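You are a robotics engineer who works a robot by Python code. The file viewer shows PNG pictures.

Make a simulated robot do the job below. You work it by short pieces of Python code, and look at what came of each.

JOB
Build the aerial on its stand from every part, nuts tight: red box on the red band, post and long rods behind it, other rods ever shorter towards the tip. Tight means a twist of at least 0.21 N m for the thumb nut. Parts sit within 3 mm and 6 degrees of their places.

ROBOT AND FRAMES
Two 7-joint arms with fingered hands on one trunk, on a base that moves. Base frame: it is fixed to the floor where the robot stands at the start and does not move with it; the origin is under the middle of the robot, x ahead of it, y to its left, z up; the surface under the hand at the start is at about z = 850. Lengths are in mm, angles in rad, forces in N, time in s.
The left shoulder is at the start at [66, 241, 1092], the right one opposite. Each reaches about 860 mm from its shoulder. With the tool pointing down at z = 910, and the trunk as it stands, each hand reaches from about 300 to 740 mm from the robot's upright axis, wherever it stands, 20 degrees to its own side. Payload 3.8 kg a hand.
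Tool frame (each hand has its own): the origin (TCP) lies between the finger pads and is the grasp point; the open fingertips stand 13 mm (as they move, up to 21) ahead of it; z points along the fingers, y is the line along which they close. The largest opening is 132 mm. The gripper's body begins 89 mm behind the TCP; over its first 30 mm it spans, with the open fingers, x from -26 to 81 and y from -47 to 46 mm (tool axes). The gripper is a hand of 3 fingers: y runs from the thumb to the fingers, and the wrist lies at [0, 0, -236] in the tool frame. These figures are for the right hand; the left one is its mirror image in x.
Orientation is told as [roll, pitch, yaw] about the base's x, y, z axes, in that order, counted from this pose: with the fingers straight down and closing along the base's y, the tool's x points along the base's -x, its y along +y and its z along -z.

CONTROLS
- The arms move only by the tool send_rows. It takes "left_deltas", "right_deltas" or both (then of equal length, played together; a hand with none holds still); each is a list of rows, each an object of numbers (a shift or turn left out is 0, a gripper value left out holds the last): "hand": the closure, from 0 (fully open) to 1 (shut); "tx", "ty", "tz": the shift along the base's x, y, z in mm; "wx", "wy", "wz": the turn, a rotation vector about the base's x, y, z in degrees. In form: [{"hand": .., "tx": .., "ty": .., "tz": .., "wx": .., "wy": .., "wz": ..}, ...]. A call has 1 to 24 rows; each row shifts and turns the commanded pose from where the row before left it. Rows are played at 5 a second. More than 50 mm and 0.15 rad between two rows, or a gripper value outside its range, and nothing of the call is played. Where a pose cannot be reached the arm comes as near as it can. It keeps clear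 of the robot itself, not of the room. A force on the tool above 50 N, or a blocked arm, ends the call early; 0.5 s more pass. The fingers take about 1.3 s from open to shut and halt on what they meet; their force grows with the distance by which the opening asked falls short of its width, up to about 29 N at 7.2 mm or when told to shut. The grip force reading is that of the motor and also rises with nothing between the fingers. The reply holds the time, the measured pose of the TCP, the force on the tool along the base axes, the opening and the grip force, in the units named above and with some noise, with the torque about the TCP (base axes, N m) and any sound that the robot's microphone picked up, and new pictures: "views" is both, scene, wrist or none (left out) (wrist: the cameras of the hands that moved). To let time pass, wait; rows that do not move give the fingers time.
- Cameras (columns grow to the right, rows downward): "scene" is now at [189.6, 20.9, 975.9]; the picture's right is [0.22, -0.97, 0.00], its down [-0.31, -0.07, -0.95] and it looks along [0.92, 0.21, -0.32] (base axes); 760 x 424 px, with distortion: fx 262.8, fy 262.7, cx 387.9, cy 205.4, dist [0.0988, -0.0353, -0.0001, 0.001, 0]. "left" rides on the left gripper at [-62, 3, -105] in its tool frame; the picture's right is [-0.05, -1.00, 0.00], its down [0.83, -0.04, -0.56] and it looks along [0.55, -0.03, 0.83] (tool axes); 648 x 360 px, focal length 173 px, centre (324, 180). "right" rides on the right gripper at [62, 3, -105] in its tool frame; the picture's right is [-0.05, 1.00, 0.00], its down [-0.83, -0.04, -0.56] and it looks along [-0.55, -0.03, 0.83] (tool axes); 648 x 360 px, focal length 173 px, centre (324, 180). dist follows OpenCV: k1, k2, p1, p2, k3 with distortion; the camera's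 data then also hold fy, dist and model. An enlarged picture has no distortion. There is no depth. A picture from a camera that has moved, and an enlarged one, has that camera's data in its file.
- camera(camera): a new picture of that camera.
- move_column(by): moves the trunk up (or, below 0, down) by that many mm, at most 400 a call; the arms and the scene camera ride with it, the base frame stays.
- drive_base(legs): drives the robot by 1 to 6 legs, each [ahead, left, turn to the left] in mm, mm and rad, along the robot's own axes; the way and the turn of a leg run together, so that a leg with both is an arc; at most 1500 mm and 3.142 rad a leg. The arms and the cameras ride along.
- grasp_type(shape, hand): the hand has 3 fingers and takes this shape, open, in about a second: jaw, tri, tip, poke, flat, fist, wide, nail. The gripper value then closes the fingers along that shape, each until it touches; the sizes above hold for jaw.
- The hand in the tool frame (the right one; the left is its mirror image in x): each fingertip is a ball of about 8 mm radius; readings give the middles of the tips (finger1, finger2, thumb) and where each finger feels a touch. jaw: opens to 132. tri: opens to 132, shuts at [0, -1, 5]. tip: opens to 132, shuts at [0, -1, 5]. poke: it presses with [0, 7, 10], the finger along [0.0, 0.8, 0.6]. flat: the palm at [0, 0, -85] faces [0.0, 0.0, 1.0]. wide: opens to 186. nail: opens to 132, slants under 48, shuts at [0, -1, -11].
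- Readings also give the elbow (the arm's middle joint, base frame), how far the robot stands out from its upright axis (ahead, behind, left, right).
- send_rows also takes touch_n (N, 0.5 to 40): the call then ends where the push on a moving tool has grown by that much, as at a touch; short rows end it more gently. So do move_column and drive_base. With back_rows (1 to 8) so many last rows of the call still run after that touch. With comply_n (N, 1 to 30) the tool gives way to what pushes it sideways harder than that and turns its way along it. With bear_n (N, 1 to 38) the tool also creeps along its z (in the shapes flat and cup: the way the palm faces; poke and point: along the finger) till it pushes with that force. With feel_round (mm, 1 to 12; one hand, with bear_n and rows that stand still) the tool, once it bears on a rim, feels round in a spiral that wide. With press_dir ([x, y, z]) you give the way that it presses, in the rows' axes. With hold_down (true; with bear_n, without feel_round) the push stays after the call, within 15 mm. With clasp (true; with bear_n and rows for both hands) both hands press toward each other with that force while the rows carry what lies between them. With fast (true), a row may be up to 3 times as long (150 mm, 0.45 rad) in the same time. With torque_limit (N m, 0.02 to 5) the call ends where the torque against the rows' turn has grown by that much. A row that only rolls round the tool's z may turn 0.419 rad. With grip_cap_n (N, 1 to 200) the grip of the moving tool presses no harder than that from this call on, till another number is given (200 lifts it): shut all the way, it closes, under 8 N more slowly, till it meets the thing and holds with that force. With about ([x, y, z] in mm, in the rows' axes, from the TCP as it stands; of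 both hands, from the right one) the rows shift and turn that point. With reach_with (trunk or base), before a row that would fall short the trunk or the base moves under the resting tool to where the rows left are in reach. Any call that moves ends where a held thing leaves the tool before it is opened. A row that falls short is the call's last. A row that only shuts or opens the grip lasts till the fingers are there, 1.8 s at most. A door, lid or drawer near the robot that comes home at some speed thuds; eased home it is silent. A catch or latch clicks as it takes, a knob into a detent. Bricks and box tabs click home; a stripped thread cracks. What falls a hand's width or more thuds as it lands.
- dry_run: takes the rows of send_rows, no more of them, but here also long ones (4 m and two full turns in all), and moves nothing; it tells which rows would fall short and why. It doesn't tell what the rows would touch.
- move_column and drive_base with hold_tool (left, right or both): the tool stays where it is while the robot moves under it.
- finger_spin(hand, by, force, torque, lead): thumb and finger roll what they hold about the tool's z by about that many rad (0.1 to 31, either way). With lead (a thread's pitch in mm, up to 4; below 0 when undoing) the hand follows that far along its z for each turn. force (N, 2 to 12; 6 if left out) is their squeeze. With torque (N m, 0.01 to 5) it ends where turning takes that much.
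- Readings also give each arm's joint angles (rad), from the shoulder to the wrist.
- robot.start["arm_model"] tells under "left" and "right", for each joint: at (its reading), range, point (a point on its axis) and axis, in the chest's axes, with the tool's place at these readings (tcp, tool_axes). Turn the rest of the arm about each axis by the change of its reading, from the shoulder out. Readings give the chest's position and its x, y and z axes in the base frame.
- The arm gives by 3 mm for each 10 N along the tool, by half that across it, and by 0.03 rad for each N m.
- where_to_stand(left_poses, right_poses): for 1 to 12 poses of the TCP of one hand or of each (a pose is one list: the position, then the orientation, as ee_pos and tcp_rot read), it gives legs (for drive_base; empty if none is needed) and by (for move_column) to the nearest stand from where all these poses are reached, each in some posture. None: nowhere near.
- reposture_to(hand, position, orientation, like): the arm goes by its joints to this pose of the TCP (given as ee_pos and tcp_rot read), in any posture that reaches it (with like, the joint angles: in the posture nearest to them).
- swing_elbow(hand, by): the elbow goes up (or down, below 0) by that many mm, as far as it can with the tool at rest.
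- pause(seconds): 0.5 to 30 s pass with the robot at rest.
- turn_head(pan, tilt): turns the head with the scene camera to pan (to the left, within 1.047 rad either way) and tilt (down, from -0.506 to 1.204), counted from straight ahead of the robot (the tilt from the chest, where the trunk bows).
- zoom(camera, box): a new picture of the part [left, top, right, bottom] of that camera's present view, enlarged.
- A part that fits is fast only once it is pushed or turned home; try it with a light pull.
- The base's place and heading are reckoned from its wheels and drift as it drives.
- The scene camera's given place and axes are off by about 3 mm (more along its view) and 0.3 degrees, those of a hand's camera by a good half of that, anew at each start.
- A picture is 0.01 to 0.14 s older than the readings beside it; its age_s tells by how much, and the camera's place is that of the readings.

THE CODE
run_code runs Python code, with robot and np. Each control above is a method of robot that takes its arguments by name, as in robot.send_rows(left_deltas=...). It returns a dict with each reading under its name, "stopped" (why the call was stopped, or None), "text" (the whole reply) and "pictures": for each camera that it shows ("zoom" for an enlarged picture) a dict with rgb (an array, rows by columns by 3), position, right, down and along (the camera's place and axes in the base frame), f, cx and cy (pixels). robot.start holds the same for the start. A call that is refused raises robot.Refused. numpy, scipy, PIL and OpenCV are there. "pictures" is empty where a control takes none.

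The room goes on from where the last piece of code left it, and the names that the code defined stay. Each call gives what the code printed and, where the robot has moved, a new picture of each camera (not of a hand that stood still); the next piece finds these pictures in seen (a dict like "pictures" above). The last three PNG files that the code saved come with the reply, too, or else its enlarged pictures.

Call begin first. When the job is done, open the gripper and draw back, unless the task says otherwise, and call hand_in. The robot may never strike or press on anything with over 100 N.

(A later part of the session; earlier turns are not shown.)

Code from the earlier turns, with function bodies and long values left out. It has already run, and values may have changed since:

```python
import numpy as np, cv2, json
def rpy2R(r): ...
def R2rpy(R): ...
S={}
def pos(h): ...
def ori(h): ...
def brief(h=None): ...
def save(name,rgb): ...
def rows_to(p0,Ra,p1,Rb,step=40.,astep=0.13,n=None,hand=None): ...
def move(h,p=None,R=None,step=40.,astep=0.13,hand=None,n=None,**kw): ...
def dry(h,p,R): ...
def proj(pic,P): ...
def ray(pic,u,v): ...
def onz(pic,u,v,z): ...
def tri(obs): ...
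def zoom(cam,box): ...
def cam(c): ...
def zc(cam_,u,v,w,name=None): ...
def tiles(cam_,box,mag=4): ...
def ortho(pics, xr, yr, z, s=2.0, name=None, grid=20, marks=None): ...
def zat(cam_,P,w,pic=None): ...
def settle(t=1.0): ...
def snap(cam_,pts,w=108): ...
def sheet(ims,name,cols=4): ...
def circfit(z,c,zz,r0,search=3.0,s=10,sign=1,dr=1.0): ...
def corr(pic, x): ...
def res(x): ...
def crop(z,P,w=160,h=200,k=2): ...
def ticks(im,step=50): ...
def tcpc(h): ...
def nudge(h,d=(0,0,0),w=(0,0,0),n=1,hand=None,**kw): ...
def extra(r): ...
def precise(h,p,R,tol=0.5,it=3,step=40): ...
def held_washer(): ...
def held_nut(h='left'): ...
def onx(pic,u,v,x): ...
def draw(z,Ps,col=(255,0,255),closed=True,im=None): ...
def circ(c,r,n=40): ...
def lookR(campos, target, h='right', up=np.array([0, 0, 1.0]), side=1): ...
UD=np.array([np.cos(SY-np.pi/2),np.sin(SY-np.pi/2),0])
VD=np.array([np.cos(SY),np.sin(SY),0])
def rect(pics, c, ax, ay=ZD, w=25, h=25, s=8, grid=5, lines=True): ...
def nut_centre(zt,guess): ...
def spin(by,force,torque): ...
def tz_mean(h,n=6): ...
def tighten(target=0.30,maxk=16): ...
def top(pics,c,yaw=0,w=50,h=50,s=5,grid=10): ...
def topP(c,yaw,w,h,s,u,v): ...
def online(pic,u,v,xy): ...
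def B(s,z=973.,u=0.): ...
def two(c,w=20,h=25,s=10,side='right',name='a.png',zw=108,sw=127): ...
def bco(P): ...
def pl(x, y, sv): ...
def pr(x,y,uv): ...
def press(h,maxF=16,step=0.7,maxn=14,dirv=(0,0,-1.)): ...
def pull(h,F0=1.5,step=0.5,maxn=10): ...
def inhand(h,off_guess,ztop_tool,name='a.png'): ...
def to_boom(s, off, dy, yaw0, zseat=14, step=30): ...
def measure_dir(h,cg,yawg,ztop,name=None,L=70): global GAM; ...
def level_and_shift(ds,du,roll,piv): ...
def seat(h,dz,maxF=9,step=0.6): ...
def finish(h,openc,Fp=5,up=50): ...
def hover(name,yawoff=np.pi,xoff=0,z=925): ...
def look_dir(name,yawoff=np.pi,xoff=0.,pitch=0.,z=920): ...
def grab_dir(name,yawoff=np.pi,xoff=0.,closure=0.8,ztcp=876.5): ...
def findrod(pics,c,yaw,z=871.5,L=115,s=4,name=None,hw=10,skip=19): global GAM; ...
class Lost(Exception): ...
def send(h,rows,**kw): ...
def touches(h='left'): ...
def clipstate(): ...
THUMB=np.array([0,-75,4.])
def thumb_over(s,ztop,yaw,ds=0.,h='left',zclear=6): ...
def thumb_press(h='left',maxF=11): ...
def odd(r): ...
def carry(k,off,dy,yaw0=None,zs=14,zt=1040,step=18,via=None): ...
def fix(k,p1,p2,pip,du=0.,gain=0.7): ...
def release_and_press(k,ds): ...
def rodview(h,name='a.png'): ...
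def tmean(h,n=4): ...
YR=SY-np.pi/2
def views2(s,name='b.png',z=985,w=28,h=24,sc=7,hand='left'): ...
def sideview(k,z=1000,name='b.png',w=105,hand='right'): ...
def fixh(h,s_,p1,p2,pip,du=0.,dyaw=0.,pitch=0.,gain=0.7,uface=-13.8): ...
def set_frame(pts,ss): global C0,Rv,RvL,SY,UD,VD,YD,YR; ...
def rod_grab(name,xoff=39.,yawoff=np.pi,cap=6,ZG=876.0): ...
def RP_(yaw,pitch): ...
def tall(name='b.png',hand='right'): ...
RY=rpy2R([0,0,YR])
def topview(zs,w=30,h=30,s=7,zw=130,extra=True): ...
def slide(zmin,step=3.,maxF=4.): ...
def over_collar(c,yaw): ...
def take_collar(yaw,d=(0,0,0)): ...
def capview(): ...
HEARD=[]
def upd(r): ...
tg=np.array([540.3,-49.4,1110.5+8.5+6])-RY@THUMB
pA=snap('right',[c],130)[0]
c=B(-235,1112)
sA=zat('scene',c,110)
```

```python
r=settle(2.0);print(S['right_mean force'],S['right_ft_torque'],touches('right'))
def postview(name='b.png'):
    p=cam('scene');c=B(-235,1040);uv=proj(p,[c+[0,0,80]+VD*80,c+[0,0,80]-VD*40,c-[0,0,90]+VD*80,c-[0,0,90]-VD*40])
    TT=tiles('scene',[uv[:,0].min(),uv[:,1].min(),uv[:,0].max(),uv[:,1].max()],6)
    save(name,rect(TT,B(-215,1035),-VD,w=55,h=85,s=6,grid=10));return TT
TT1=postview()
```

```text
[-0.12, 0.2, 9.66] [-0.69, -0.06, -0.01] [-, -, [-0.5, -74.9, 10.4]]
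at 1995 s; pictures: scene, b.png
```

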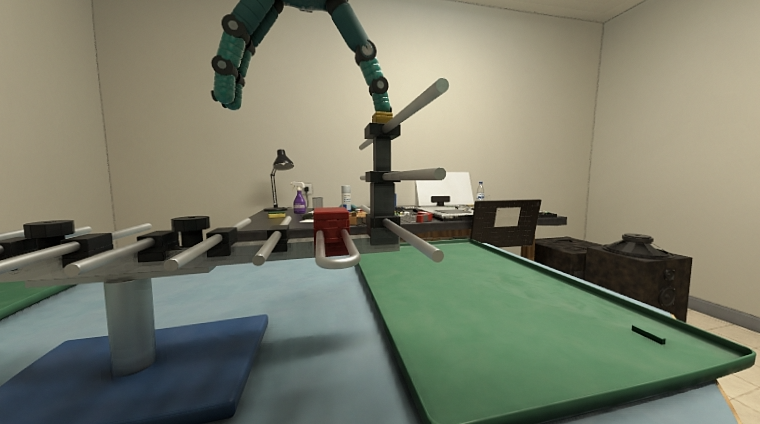

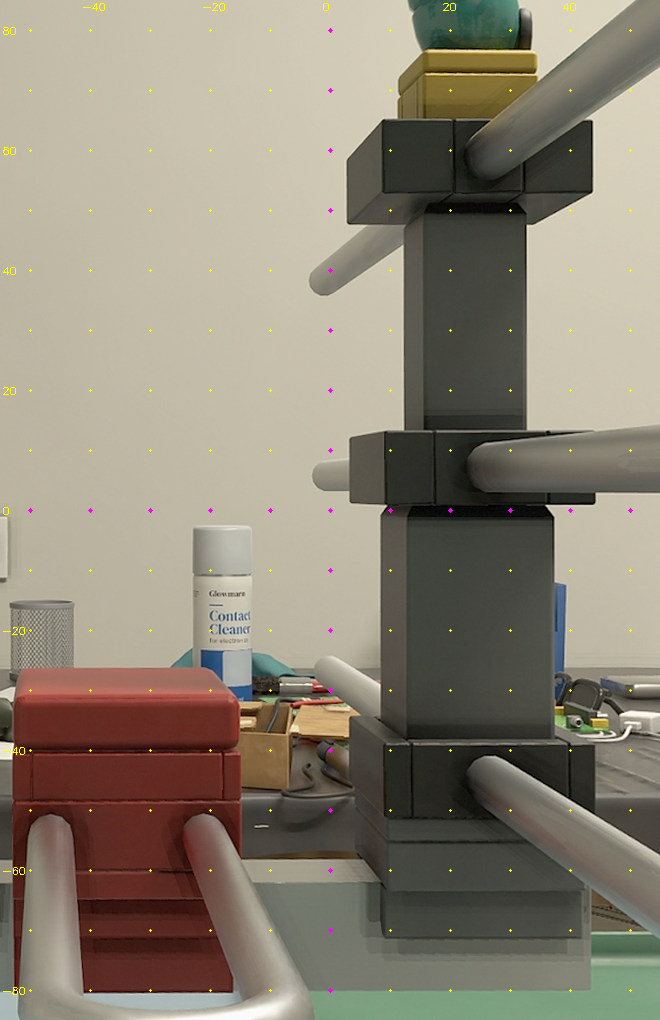

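```python
for k in range(14):
    r=nudge('right',[0,0,0.7]);r=settle(0.6);F=np.array(S['right_mean force']);print(k,pos('right'),F)
    if F[2]<0.4: break
r=nudge('right',[0,0,25],n=5);settle(0.6)
TT2=postview();print(HEARD)
```

```text
0 [ 530.6   24.4 1121.7] [0.77 0.3  8.34]
1 [ 529.5   24.9 1120.7] [ 0.34 -0.77  8.  ]
2 [ 529.7   24.7 1120.6] [ 0.25 -0.02  6.98]
3 [ 530.4   25.1 1121.6] [ 0.01 -0.11  5.62]
4 [ 530.9   26.1 1122.4] [ 0.08 -0.37  5.21]
5 [ 530.7   25.7 1122.5] [ 0.36 -0.37  4.5 ]
6 [ 530.3   24.  1123.3] [-0.2  -0.36  3.36]
7 [ 531.3   23.8 1124.3] [ 0.04 -0.13  2.48]
8 [ 531.4   23.9 1124.2] [-0.16 -0.28  2.84]
9 [ 529.9   25.1 1123.7] [-0.12 -0.21  1.31]
10 [ 531.    25.  1124.5] [ 0.31 -0.6  -0.02]
[(1992.0, 'heard: snap'), (1993.0, 'heard: pop')]
at 2009 s; pictures: scene, right, b.png
```

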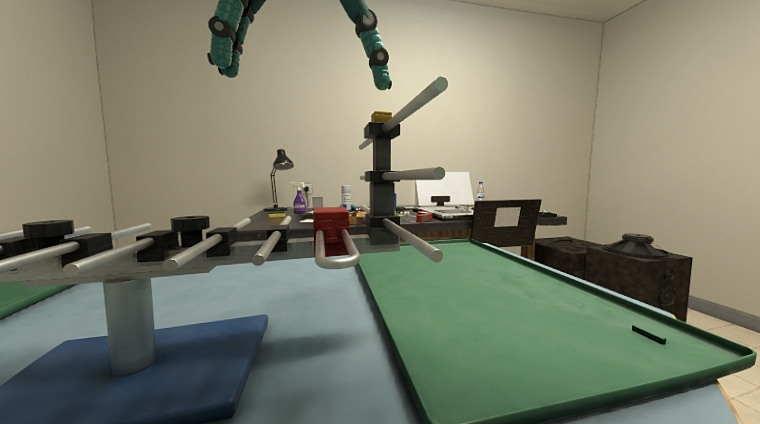

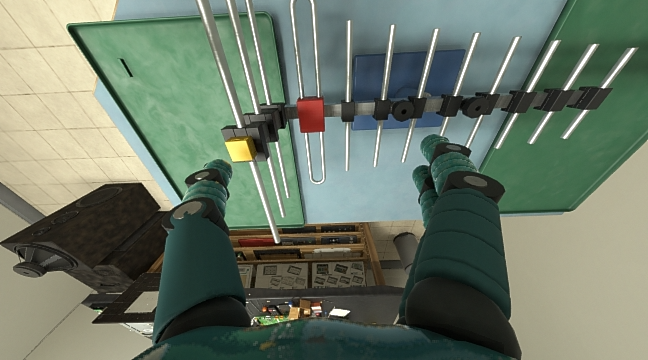

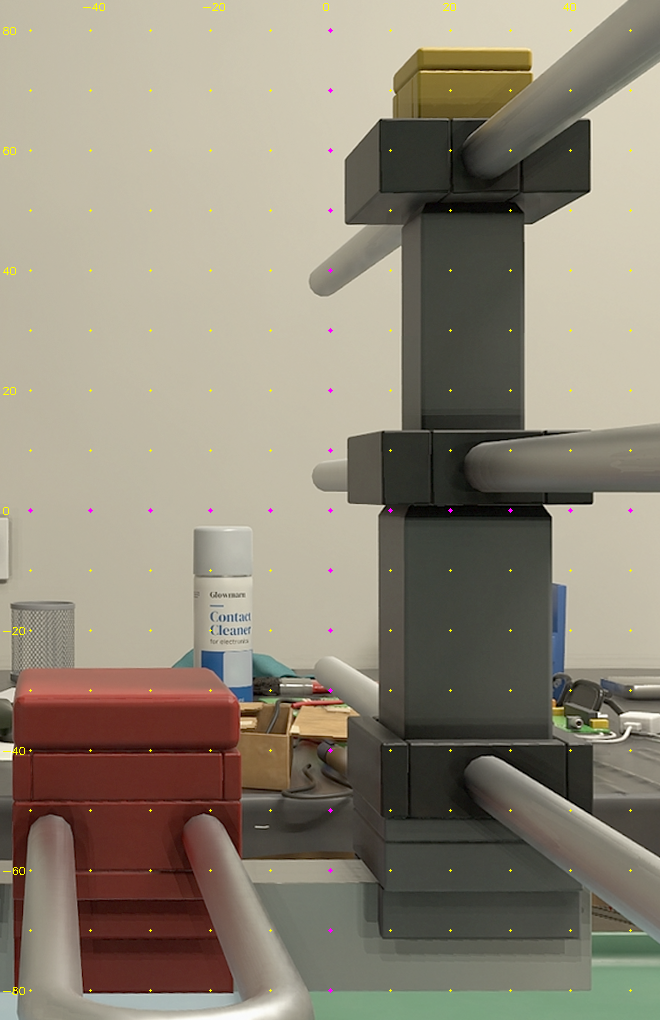

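```python
r=nudge('right',[0,0,12],n=1)
move('right',[540.3,-49.4,1160],RY,step=15)
send('right',[{'hand':0.79}])
precise('right',[540.3,-49.4,1130],RY,it=2,step=10)
r=nudge('right',[0,0,-10],n=5,touch_n=1.5);settle(0.6)
t=tcpc('right');c=np.array([t[0],t[1],1110.3]);pA=snap('right',[c],162)[0];sA=zat('scene',B(-235,1112),127);print(t,S['right_mean force'])
sheet([top(pA,c,YR,w=30,h=25,s=8,grid=5),rect(sA,B(-235,1112),-VD,w=32,h=25,s=8)],'a.png',2)
```

```text
[ 541.07  -49.36 1120.45] [-0.46, -0.38, 0.06]
at 2020 s; pictures: scene, right, a.png
```

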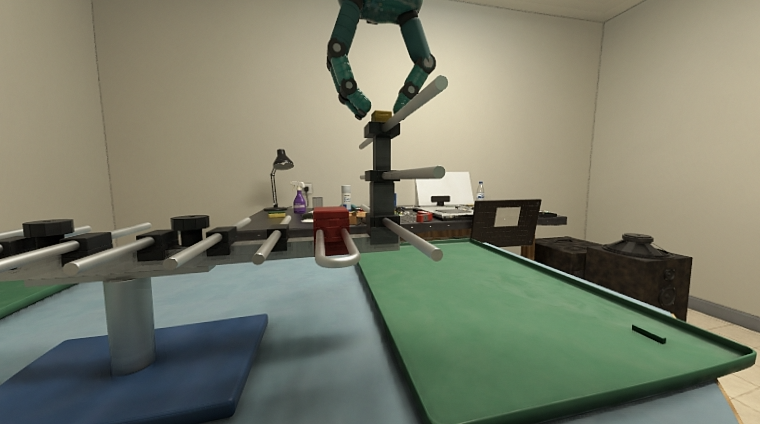

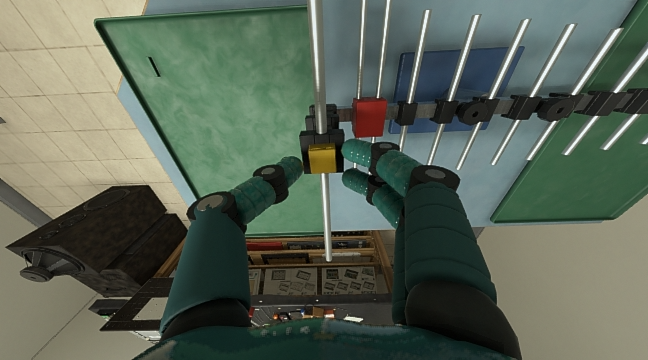

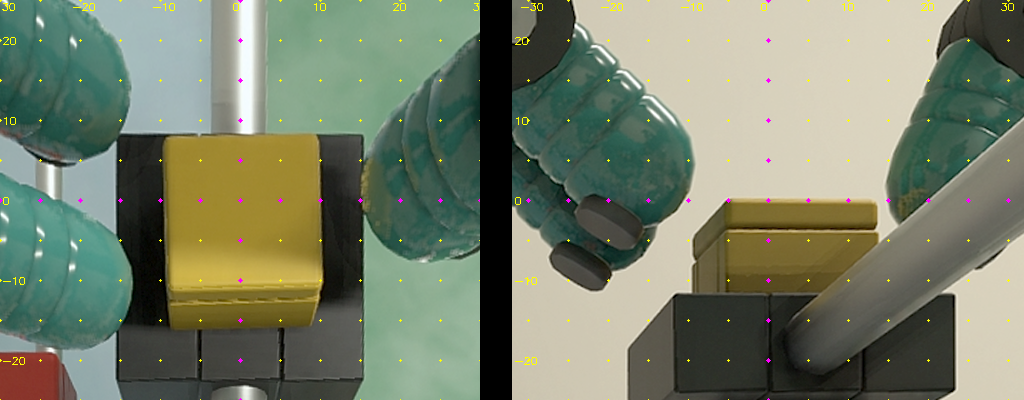

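```python
r=nudge('right',-1.0*UD+[0,0,-6.8],n=7,touch_n=1.0);settle(0.6);print(tcpc('right'),S['right_mean force'])
r=send('right',[{'hand':1.0}],grip_cap_n=5);settle(1.0)
print(S['right_finger_gap'],S['right_finger_force'],touches('right'),S['right_mean force'],tcpc('right'))
z0=tcpc('right')[2]
for k in range(10):
    r=nudge('right',[0,0,0.6]);r=settle(0.6);F=np.array(S['right_mean force']);t=tcpc('right');print(t,F)
    if F[2]<-2.3 or t[2]>z0+2.5: break
TT3=postview()
```

```text
[ 540.48  -48.39 1112.35] [-0.09, -0.06, -0.11]
16.0 3.2 [[9.7, 11.5, 8.5], [-8.3, 10.1, 5.0], [0.0, -9.6, 4.2]] [-0.2, 0.14, 0.7] [ 540.27  -48.31 1112.43]
[ 540.27  -48.31 1112.43] [0.12 0.37 0.49]
[ 539.97  -50.56 1112.75] [ 0.14  0.15 -0.22]
[ 539.47  -48.06 1115.05] [-0.14 -0.13 -0.35]
at 2029 s; pictures: scene, right, b.png
```

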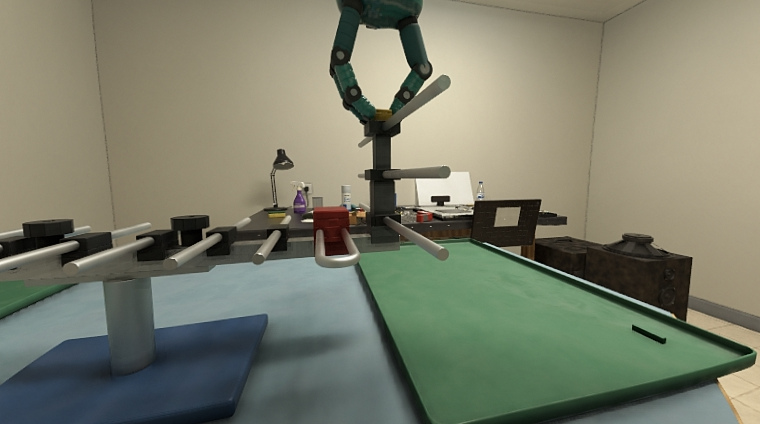

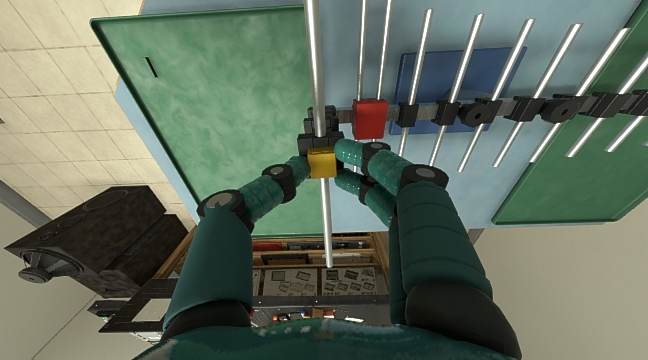

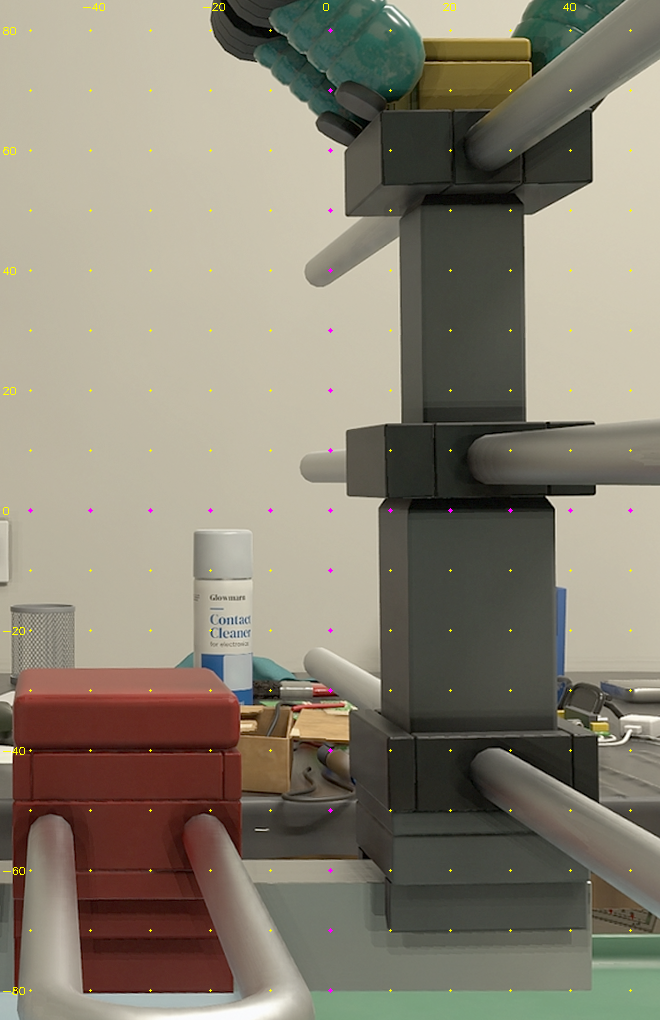

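```python
r=nudge('right',[0,0,0],w=(0,0,-0.02));settle(0.6)
n0=len(HEARD)
for k in range(12):
    r=nudge('right',[0,0,-0.5]);r=settle(0.6);F=np.array(S['right_mean force']);t=tcpc('right');print(t,F)
    if F[2]>3 or len(HEARD)>n0: break
r=settle(1.5);print(S['right_mean force'],touches('right'))
TT3=postview()
```

```text
[ 540.31  -49.17 1114.83] [-0.37  0.04 -0.29]
[ 540.01  -50.27 1114.13] [-0.34  0.3  -0.12]
[ 541.72  -48.45 1114.05] [ 0.05 -0.1  -0.07]
[ 541.72  -48.45 1114.15] [-0.14  0.24 -0.05]
[ 540.12  -49.45 1112.95] [0.18 0.72 2.3 ]
[ 540.12  -49.45 1112.95] [0.07 0.51 2.4 ]
[ 540.    -49.14 1112.85] [0.5  0.37 2.45]
  **  2038.6 heard: snap
[ 540.82  -49.23 1112.93] [1.75 0.07 4.88]
[1.7, -0.03, 4.73] [[9.7, 10.9, 9.4], [-9.8, 12.2, 8.0], [-0.1, -10.1, 3.8]]
at 2041 s; pictures: scene, b.png
```

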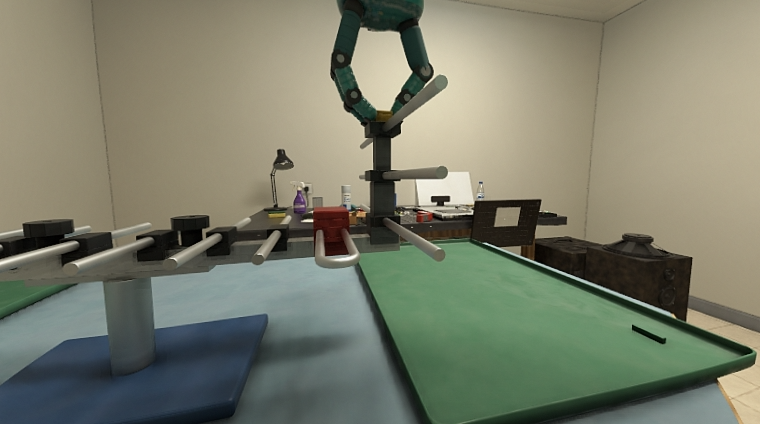

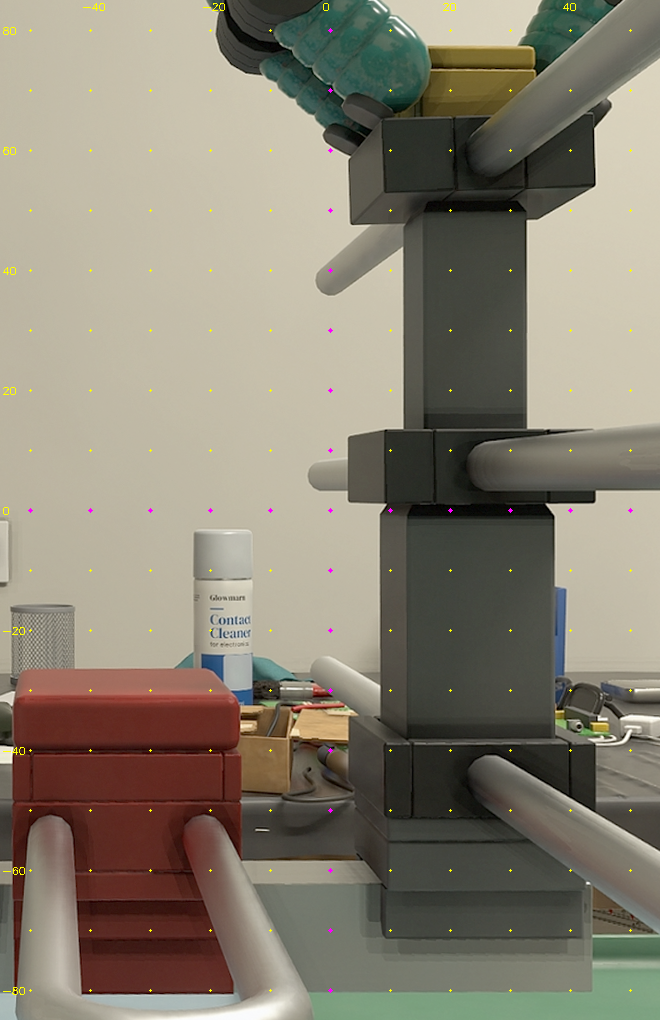

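```python
n0=len(HEARD)
for k in range(14):
    F=np.array(S['right_mean force']);d=np.clip(F[:2]*0.2,-0.3,0.3)*(np.abs(F[:2])>0.6)
    r=nudge('right',[d[0],d[1],0.5]);r=settle(0.6);F=np.array(S['right_mean force']);t=tcpc('right');print(t,F)
    if F[2]<-1.6 or t[2]>1115.8 or len(HEARD)>n0: break
r=settle(1.0);print(S['right_mean force'],touches('right'))
TT3=postview()
```

```text
[ 541.63  -49.1  1112.52] [-0.08  0.16  2.46]
[ 541.53  -49.   1112.52] [ 0.34 -0.14  2.95]
[ 541.32  -49.09 1112.85] [ 0.4  -0.37  2.37]
[ 541.02  -50.49 1112.85] [ 0.58 -0.1   0.99]
  **  2046.3 heard: pop
[ 539.62  -49.69 1113.15] [0.26 0.44 0.02]
[0.19, -0.4, -0.04] [[10.6, 9.2, 5.7], [-9.0, 12.4, 8.4], [-0.1, -8.9, 4.6]]
at 2048 s; pictures: scene, b.png
```

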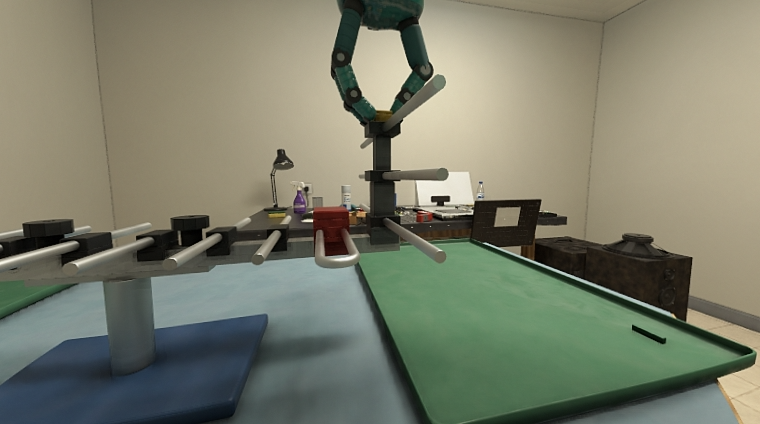

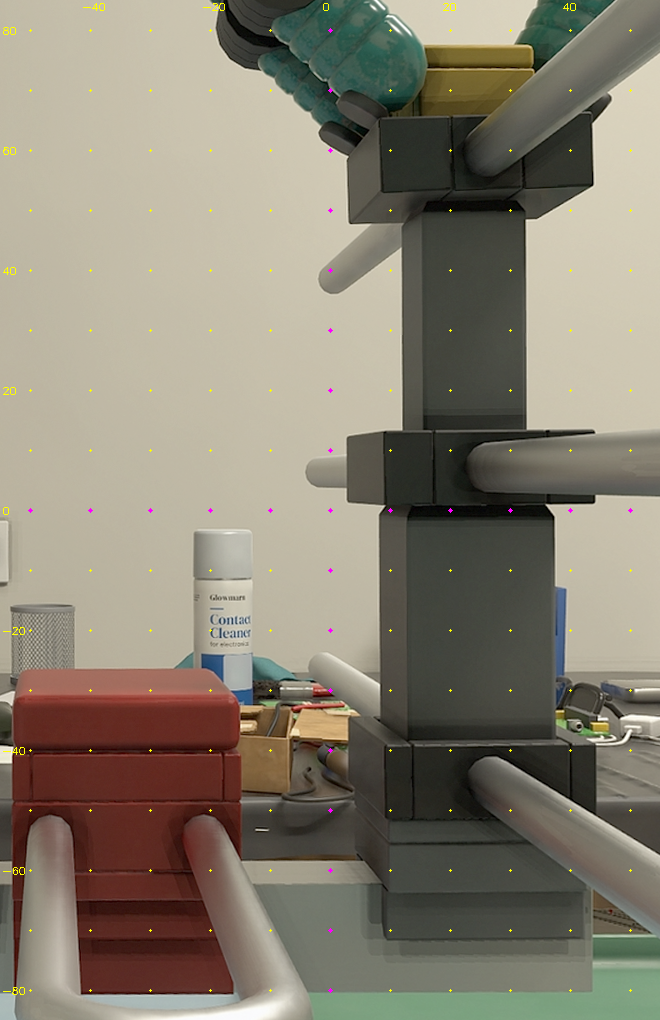

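```python
for k in range(6):
    r=nudge('right',[0,0,0.6]);r=settle(0.6);F=np.array(S['right_mean force']);t=tcpc('right');print(t,F)
    if F[2]<-1.6 or t[2]>1114.8: break
TT3=postview()
```

```text
[ 539.62  -49.69 1113.05] [ 0.22 -0.08 -0.03]
[ 540.12  -49.49 1114.35] [ 0.31  0.03 -1.3 ]
[ 540.62  -50.19 1116.55] [-0.05  0.01 -1.25]
at 2052 s; pictures: scene, b.png
```

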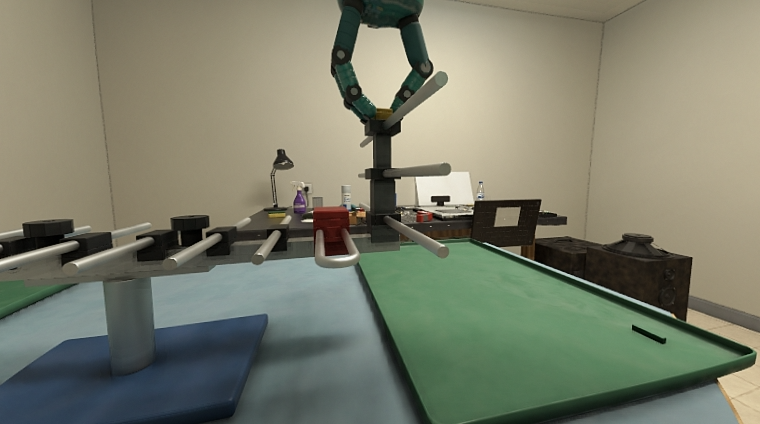

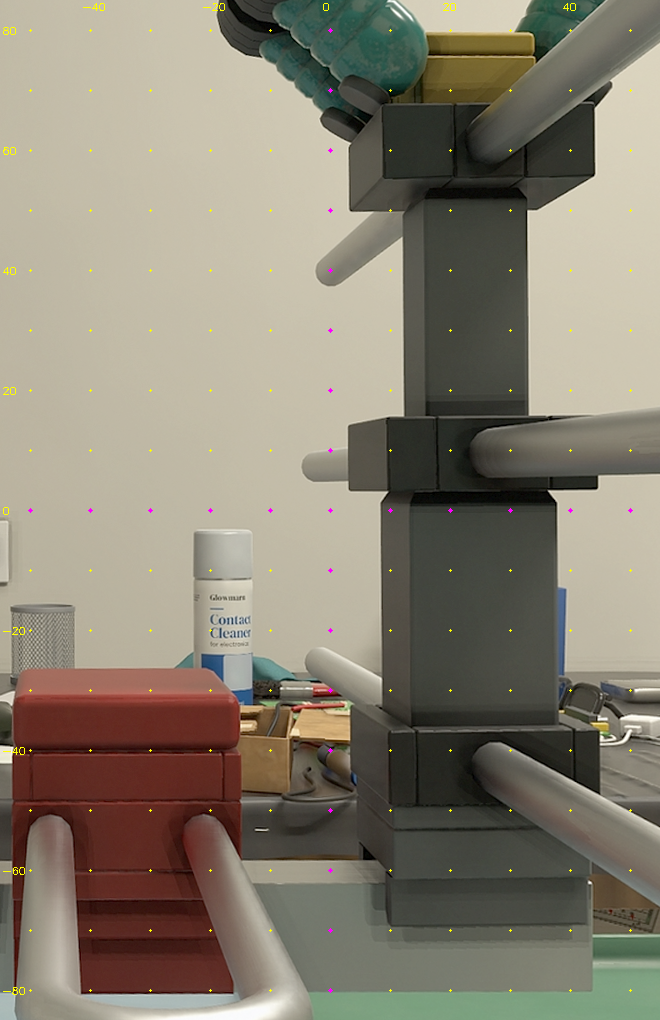

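```python
n0=len(HEARD)
r=nudge('right',[0,0,0],w=(0,0,-0.012));settle(0.6)
for k in range(16):
    r=nudge('right',[0,0,-0.5]);
    if len(HEARD)>n0: break
    r=settle(0.5);F=np.array(S['right_mean force']);print(pos('right'),F)
    if F[2]>6 or len(HEARD)>n0: break
if len(HEARD)>n0 and 'snap' in HEARD[-1][1]:
    r=upd(robot.send_rows(right_deltas=[{'hand':0.68}]));print(r['stopped'])
r=settle(1.5);print(S['right_mean force'],touches('right'),S['right_finger_gap'],HEARD[n0:])
TT3=postview()
```

```text
[ 542.   -50.5 1114.7] [ 0.14 -0.47 -1.51]
[ 542.1  -49.2 1113. ] [-0.12  0.1  -1.39]
[ 542.   -49.1 1113. ] [-0.41  0.13 -1.51]
[ 539.5  -48.6 1113.1] [ 0.21  0.02 -1.37]
[ 539.6  -48.6 1112.8] [-0.05 -0.07 -1.08]
[ 540.1  -49.7 1112.7] [ 0.21 -0.05  1.83]
[ 541.2  -47.8 1112.4] [ 0.62 -0.21  2.5 ]
[ 541.2  -47.8 1112.5] [ 0.33 -0.26  2.91]
[ 541.8  -48.6 1110.9] [ 0.87 -0.43  4.48]
[ 541.9  -48.6 1110.9] [ 0.81 -0.5   4.31]
[ 541.8  -48.4 1110.8] [ 0.71 -0.44  6.26]
[0.61, -0.5, 6.05] [[11.7, 11.4, 8.5], [-10.2, 11.4, 8.7], [0.7, -9.9, 5.2]] 15.7 []
at 2066 s; pictures: scene, right, b.png
```

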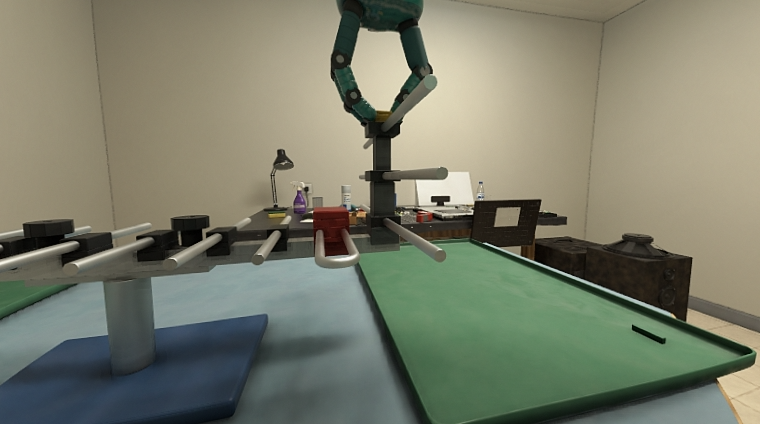

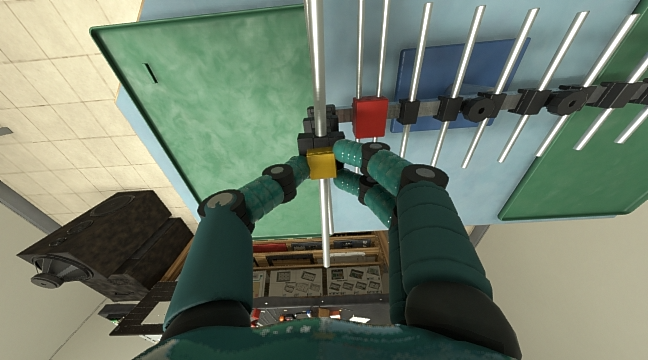

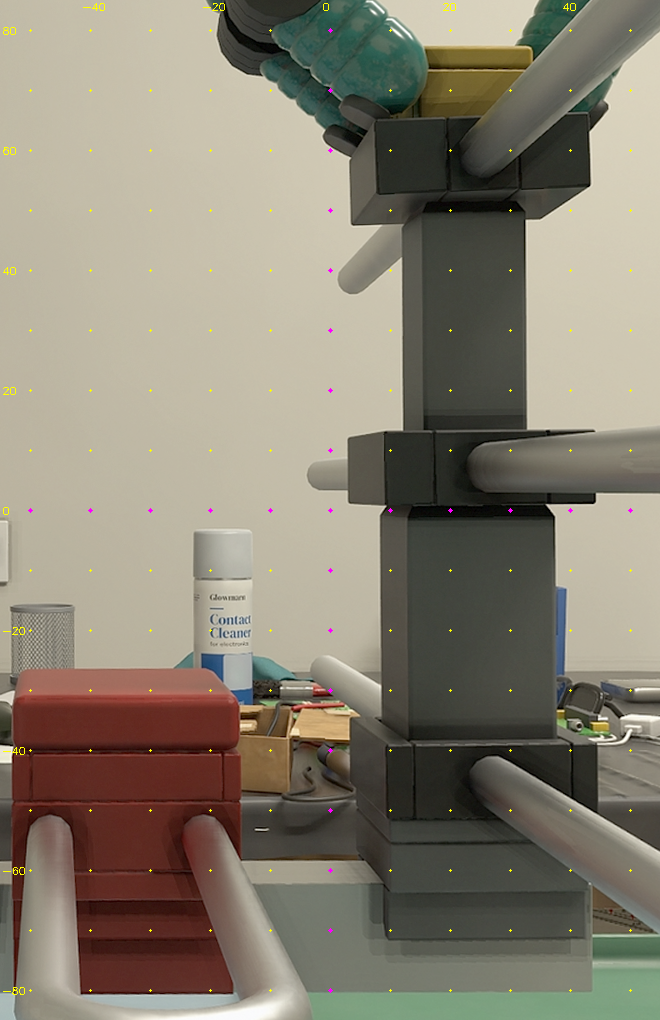

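```python
def footview(name='b.png'):
    a=zat('scene',B(-235,975),127);b=zat('scene',B(-235,1095),127)
    sheet([rect(b,B(-235,1095),-VD,w=32,h=18,s=14),rect(a,B(-235,975),-VD,w=32,h=18,s=14)],name,1)
n0=len(HEARD)
for k in range(14):
    r=nudge('right',[0,0,0.7]);r=settle(0.5);F=np.array(S['right_mean force']);print(pos('right'),F)
    if F[2]<-1.0 or len(HEARD)>n0: break
footview()
```

```text
[ 541.8  -48.4 1110.8] [ 0.85 -0.59  6.11]
[ 541.8  -48.4 1110.9] [ 0.03 -0.35  4.31]
[ 541.6  -48.4 1111. ] [-0.14 -0.19  2.61]
[ 541.6  -48.1 1110.9] [ 0.24 -0.01  2.76]
[ 540.5  -47.9 1111.4] [ 0.44 -0.07  1.13]
[ 540.7  -49.4 1113.9] [ 0.6   0.49 -0.89]
[ 540.3  -48.6 1114. ] [-0.27 -0.23 -1.4 ]
at 2073 s; pictures: scene, b.png
```

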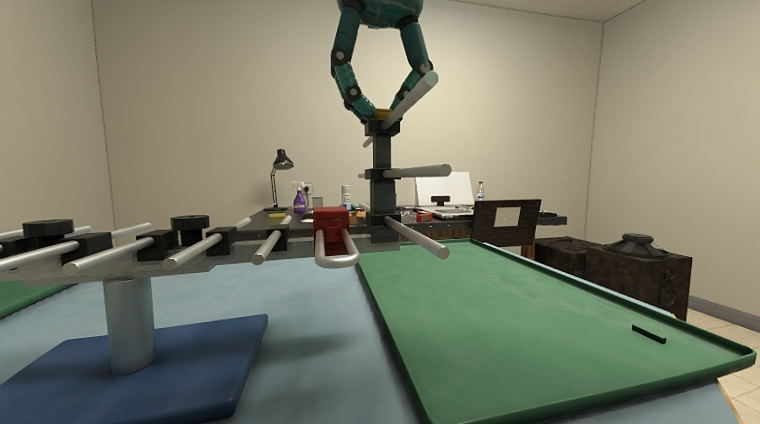

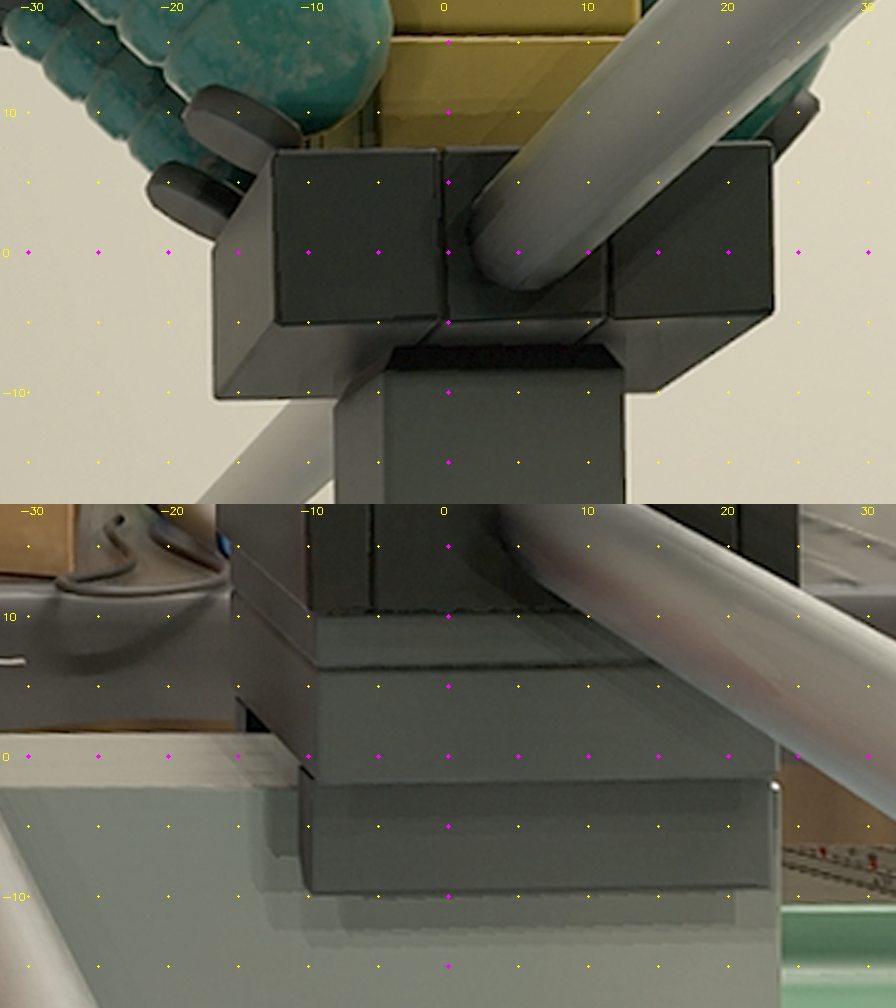

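```python
r=nudge('right',[0,0,0],w=0.012*UD+[0,0,-0.02],n=2);settle(0.8);print(pos('right'),R2rpy(ori('right')),S['right_mean force'])
footview()
```

```text
[ 540.4  -49.3 1114.2] [0.01 0.   0.07] [0.2, 0.25, -1.03]
at 2074 s; pictures: scene, b.png
```

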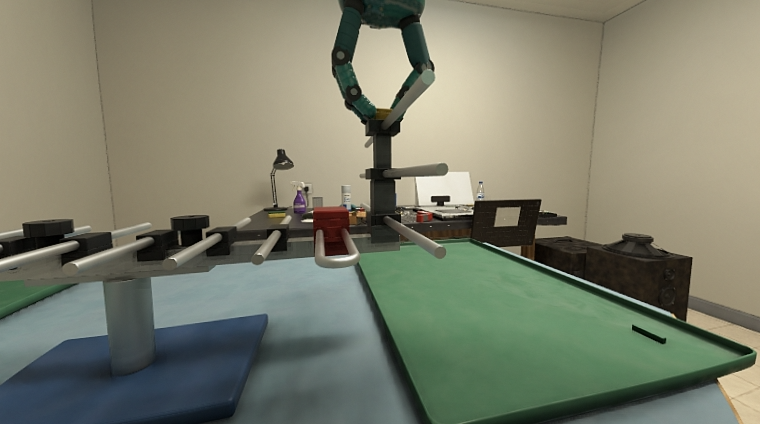

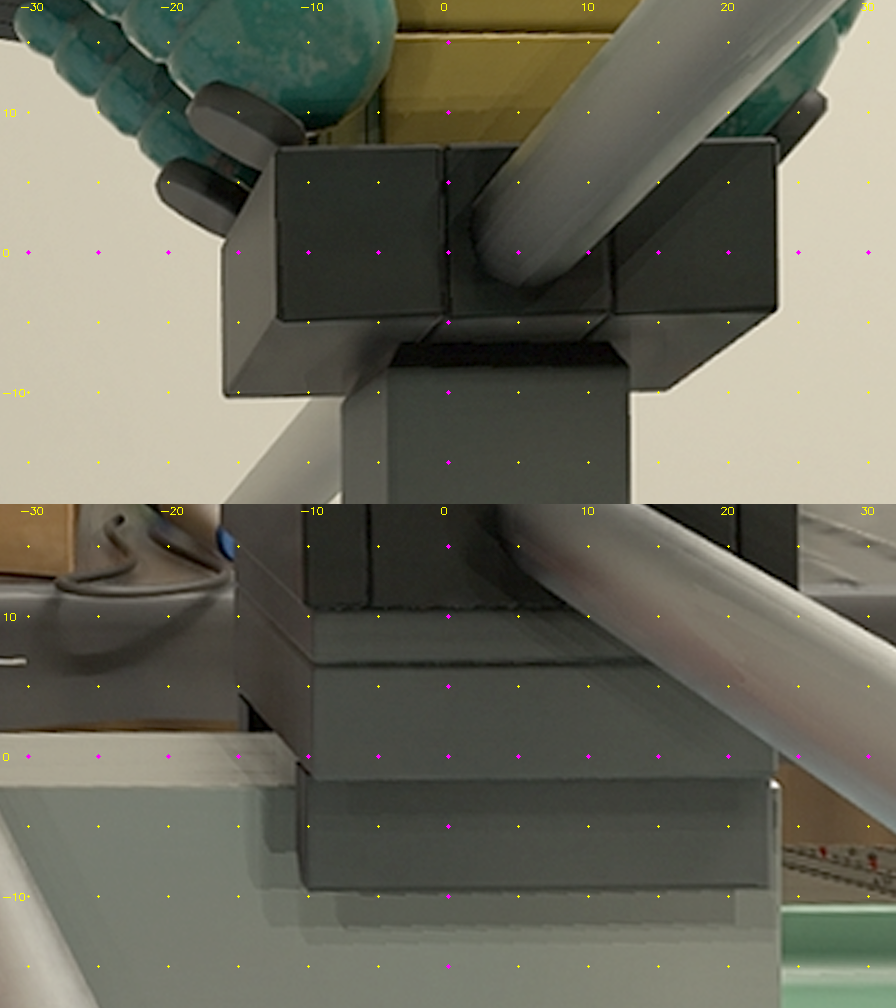

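```python
r=nudge('right',0.5*VD,w=0.012*UD,n=2);settle(0.8);print(pos('right'),R2rpy(ori('right')),S['right_mean force'])
footview()
```

```text
[ 540.5  -48.7 1113.6] [ 0.02 -0.    0.07] [0.12, 0.39, -1.24]
at 2076 s; pictures: scene, b.png
```

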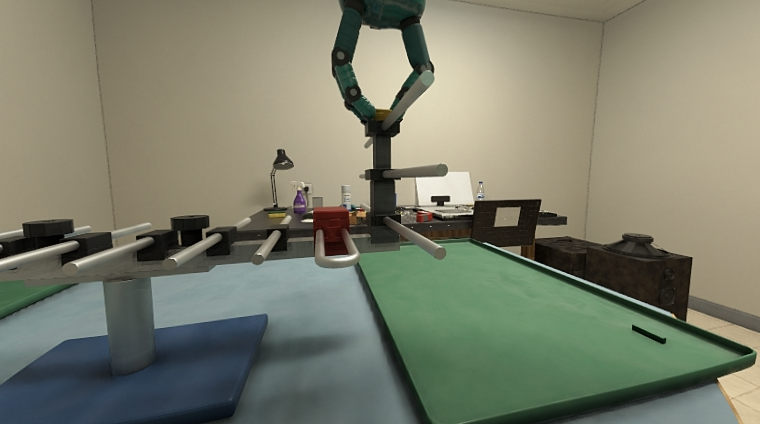

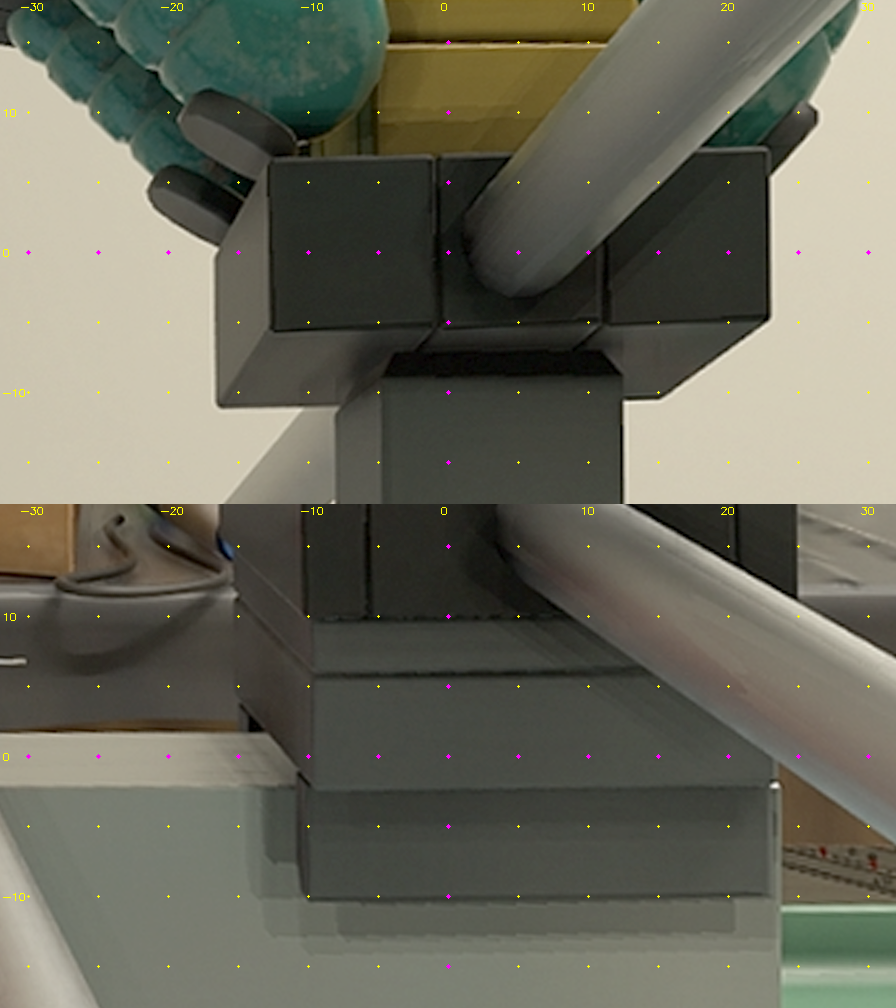

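```python
r=nudge('right',[0,0,0.7],w=0.03*UD,n=3);settle(0.8);print(pos('right'),R2rpy(ori('right')),S['right_mean force'],touches('right'))
footview()
```

```text
[ 540.7  -47.6 1114.3] [0.05 0.   0.07] [-0.07, -0.45, -1.21] [[11.7, 9.6, 5.0], [-7.4, 10.6, 5.0], [0.5, -8.8, 4.1]]
at 2078 s; pictures: scene, b.png
```

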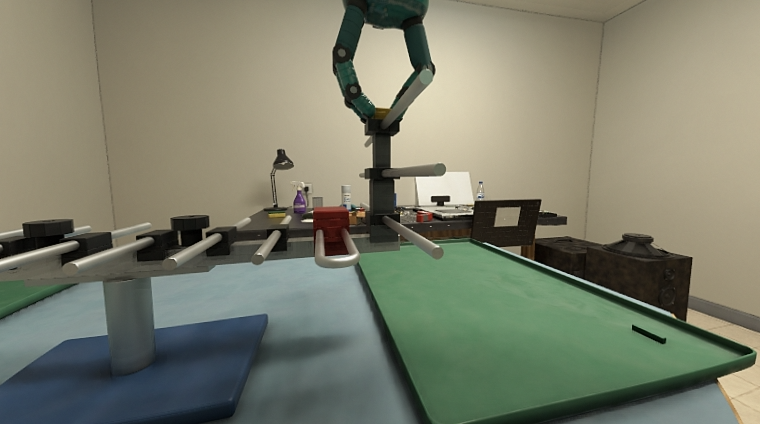

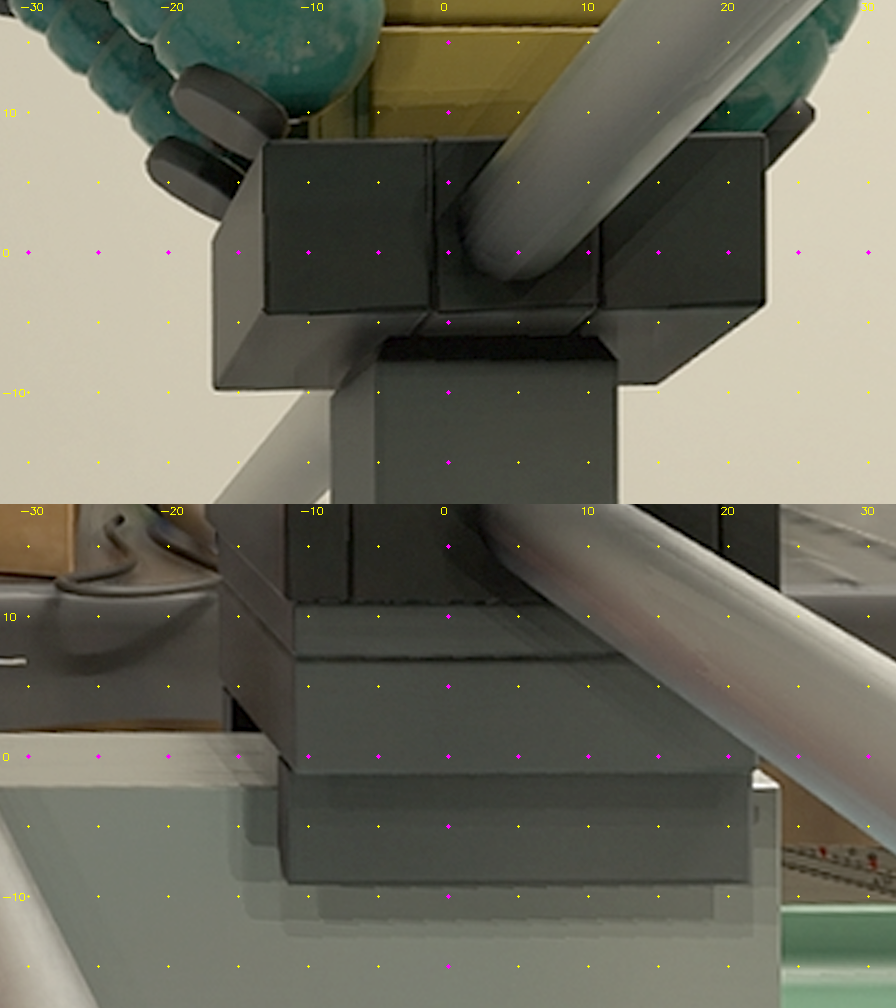

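```python
n0=len(HEARD)
r=nudge('right',-0.4*VD+[0,0,-0.5]);settle(0.5);F=np.zeros(3)
for k in range(20):
    d=np.clip(F[:2]*0.4,-0.3,0.3)*(np.abs(F[:2])>0.35)*(F[2]>1)
    r=nudge('right',[d[0],d[1],-0.5 if F[2]<5 else 0]);
    if len(HEARD)>n0: break
    r=settle(0.6);F=np.array(S['right_mean force']);print(pos('right'),F)
    if F[2]>8 or len(HEARD)>n0: break
if len(HEARD)>n0 and 'snap' in HEARD[-1][1]:
    r=upd(robot.send_rows(right_deltas=[{'hand':0.68}]));print(r['stopped'])
r=settle(1.5);print(S['right_mean force'],touches('right'),S['right_finger_gap'],HEARD[n0:])
footview()
```

```text
[ 539.4  -48.3 1113.1] [-0.01 -0.38 -1.5 ]
[ 541.7  -47.4 1113. ] [-0.01 -0.59 -1.28]
[ 541.7  -48.5 1111.5] [ 0.05 -0.35 -1.32]
[ 541.7  -48.5 1111.5] [ 0.24 -0.22 -1.23]
[ 541.8  -48.5 1111.3] [ 0.2   0.22 -0.65]
[ 541.5  -47.5 1111.3] [-0.06 -0.28  2.29]
[ 541.4  -47.6 1111.3] [ 0.41 -0.04  3.29]
[ 541.4  -47.6 1111.2] [ 0.23 -0.19  4.92]
[ 541.4  -47.7 1111.2] [ 0.21 -0.45  4.42]
[ 541.4  -47.7 1111.1] [ 1.01 -0.25  6.23]
[ 541.4  -47.7 1111.1] [ 0.66 -0.15  6.2 ]
[ 541.4  -47.7 1111.1] [ 0.82 -0.23  6.19]
[ 542.   -47.7 1111.1] [0.43 0.24 6.27]
[ 542.1  -50.  1111.5] [-0.04  0.26  6.17]
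[ 542.1  -50.  1111.5] [-0.25  0.33  6.15]
[ 542.1  -50.  1111.5] [0.   0.85 6.02]
[ 541.8  -49.9 1111.2] [-0.12 -0.08  3.86]
[ 541.6  -49.8 1111.1] [ 0.38 -0.06  5.75]
[ 541.6  -49.8 1111.1] [ 0.16 -0.11  5.9 ]
[ 541.6  -49.8 1111.1] [ 0.37 -0.17  6.18]
[0.58, 0.0, 6.17] [[11.4, 10.9, 7.4], [-8.1, 12.0, 5.8], [0.1, -11.4, 6.2]] 17.2 []
at 2101 s; pictures: scene, right, b.png
```

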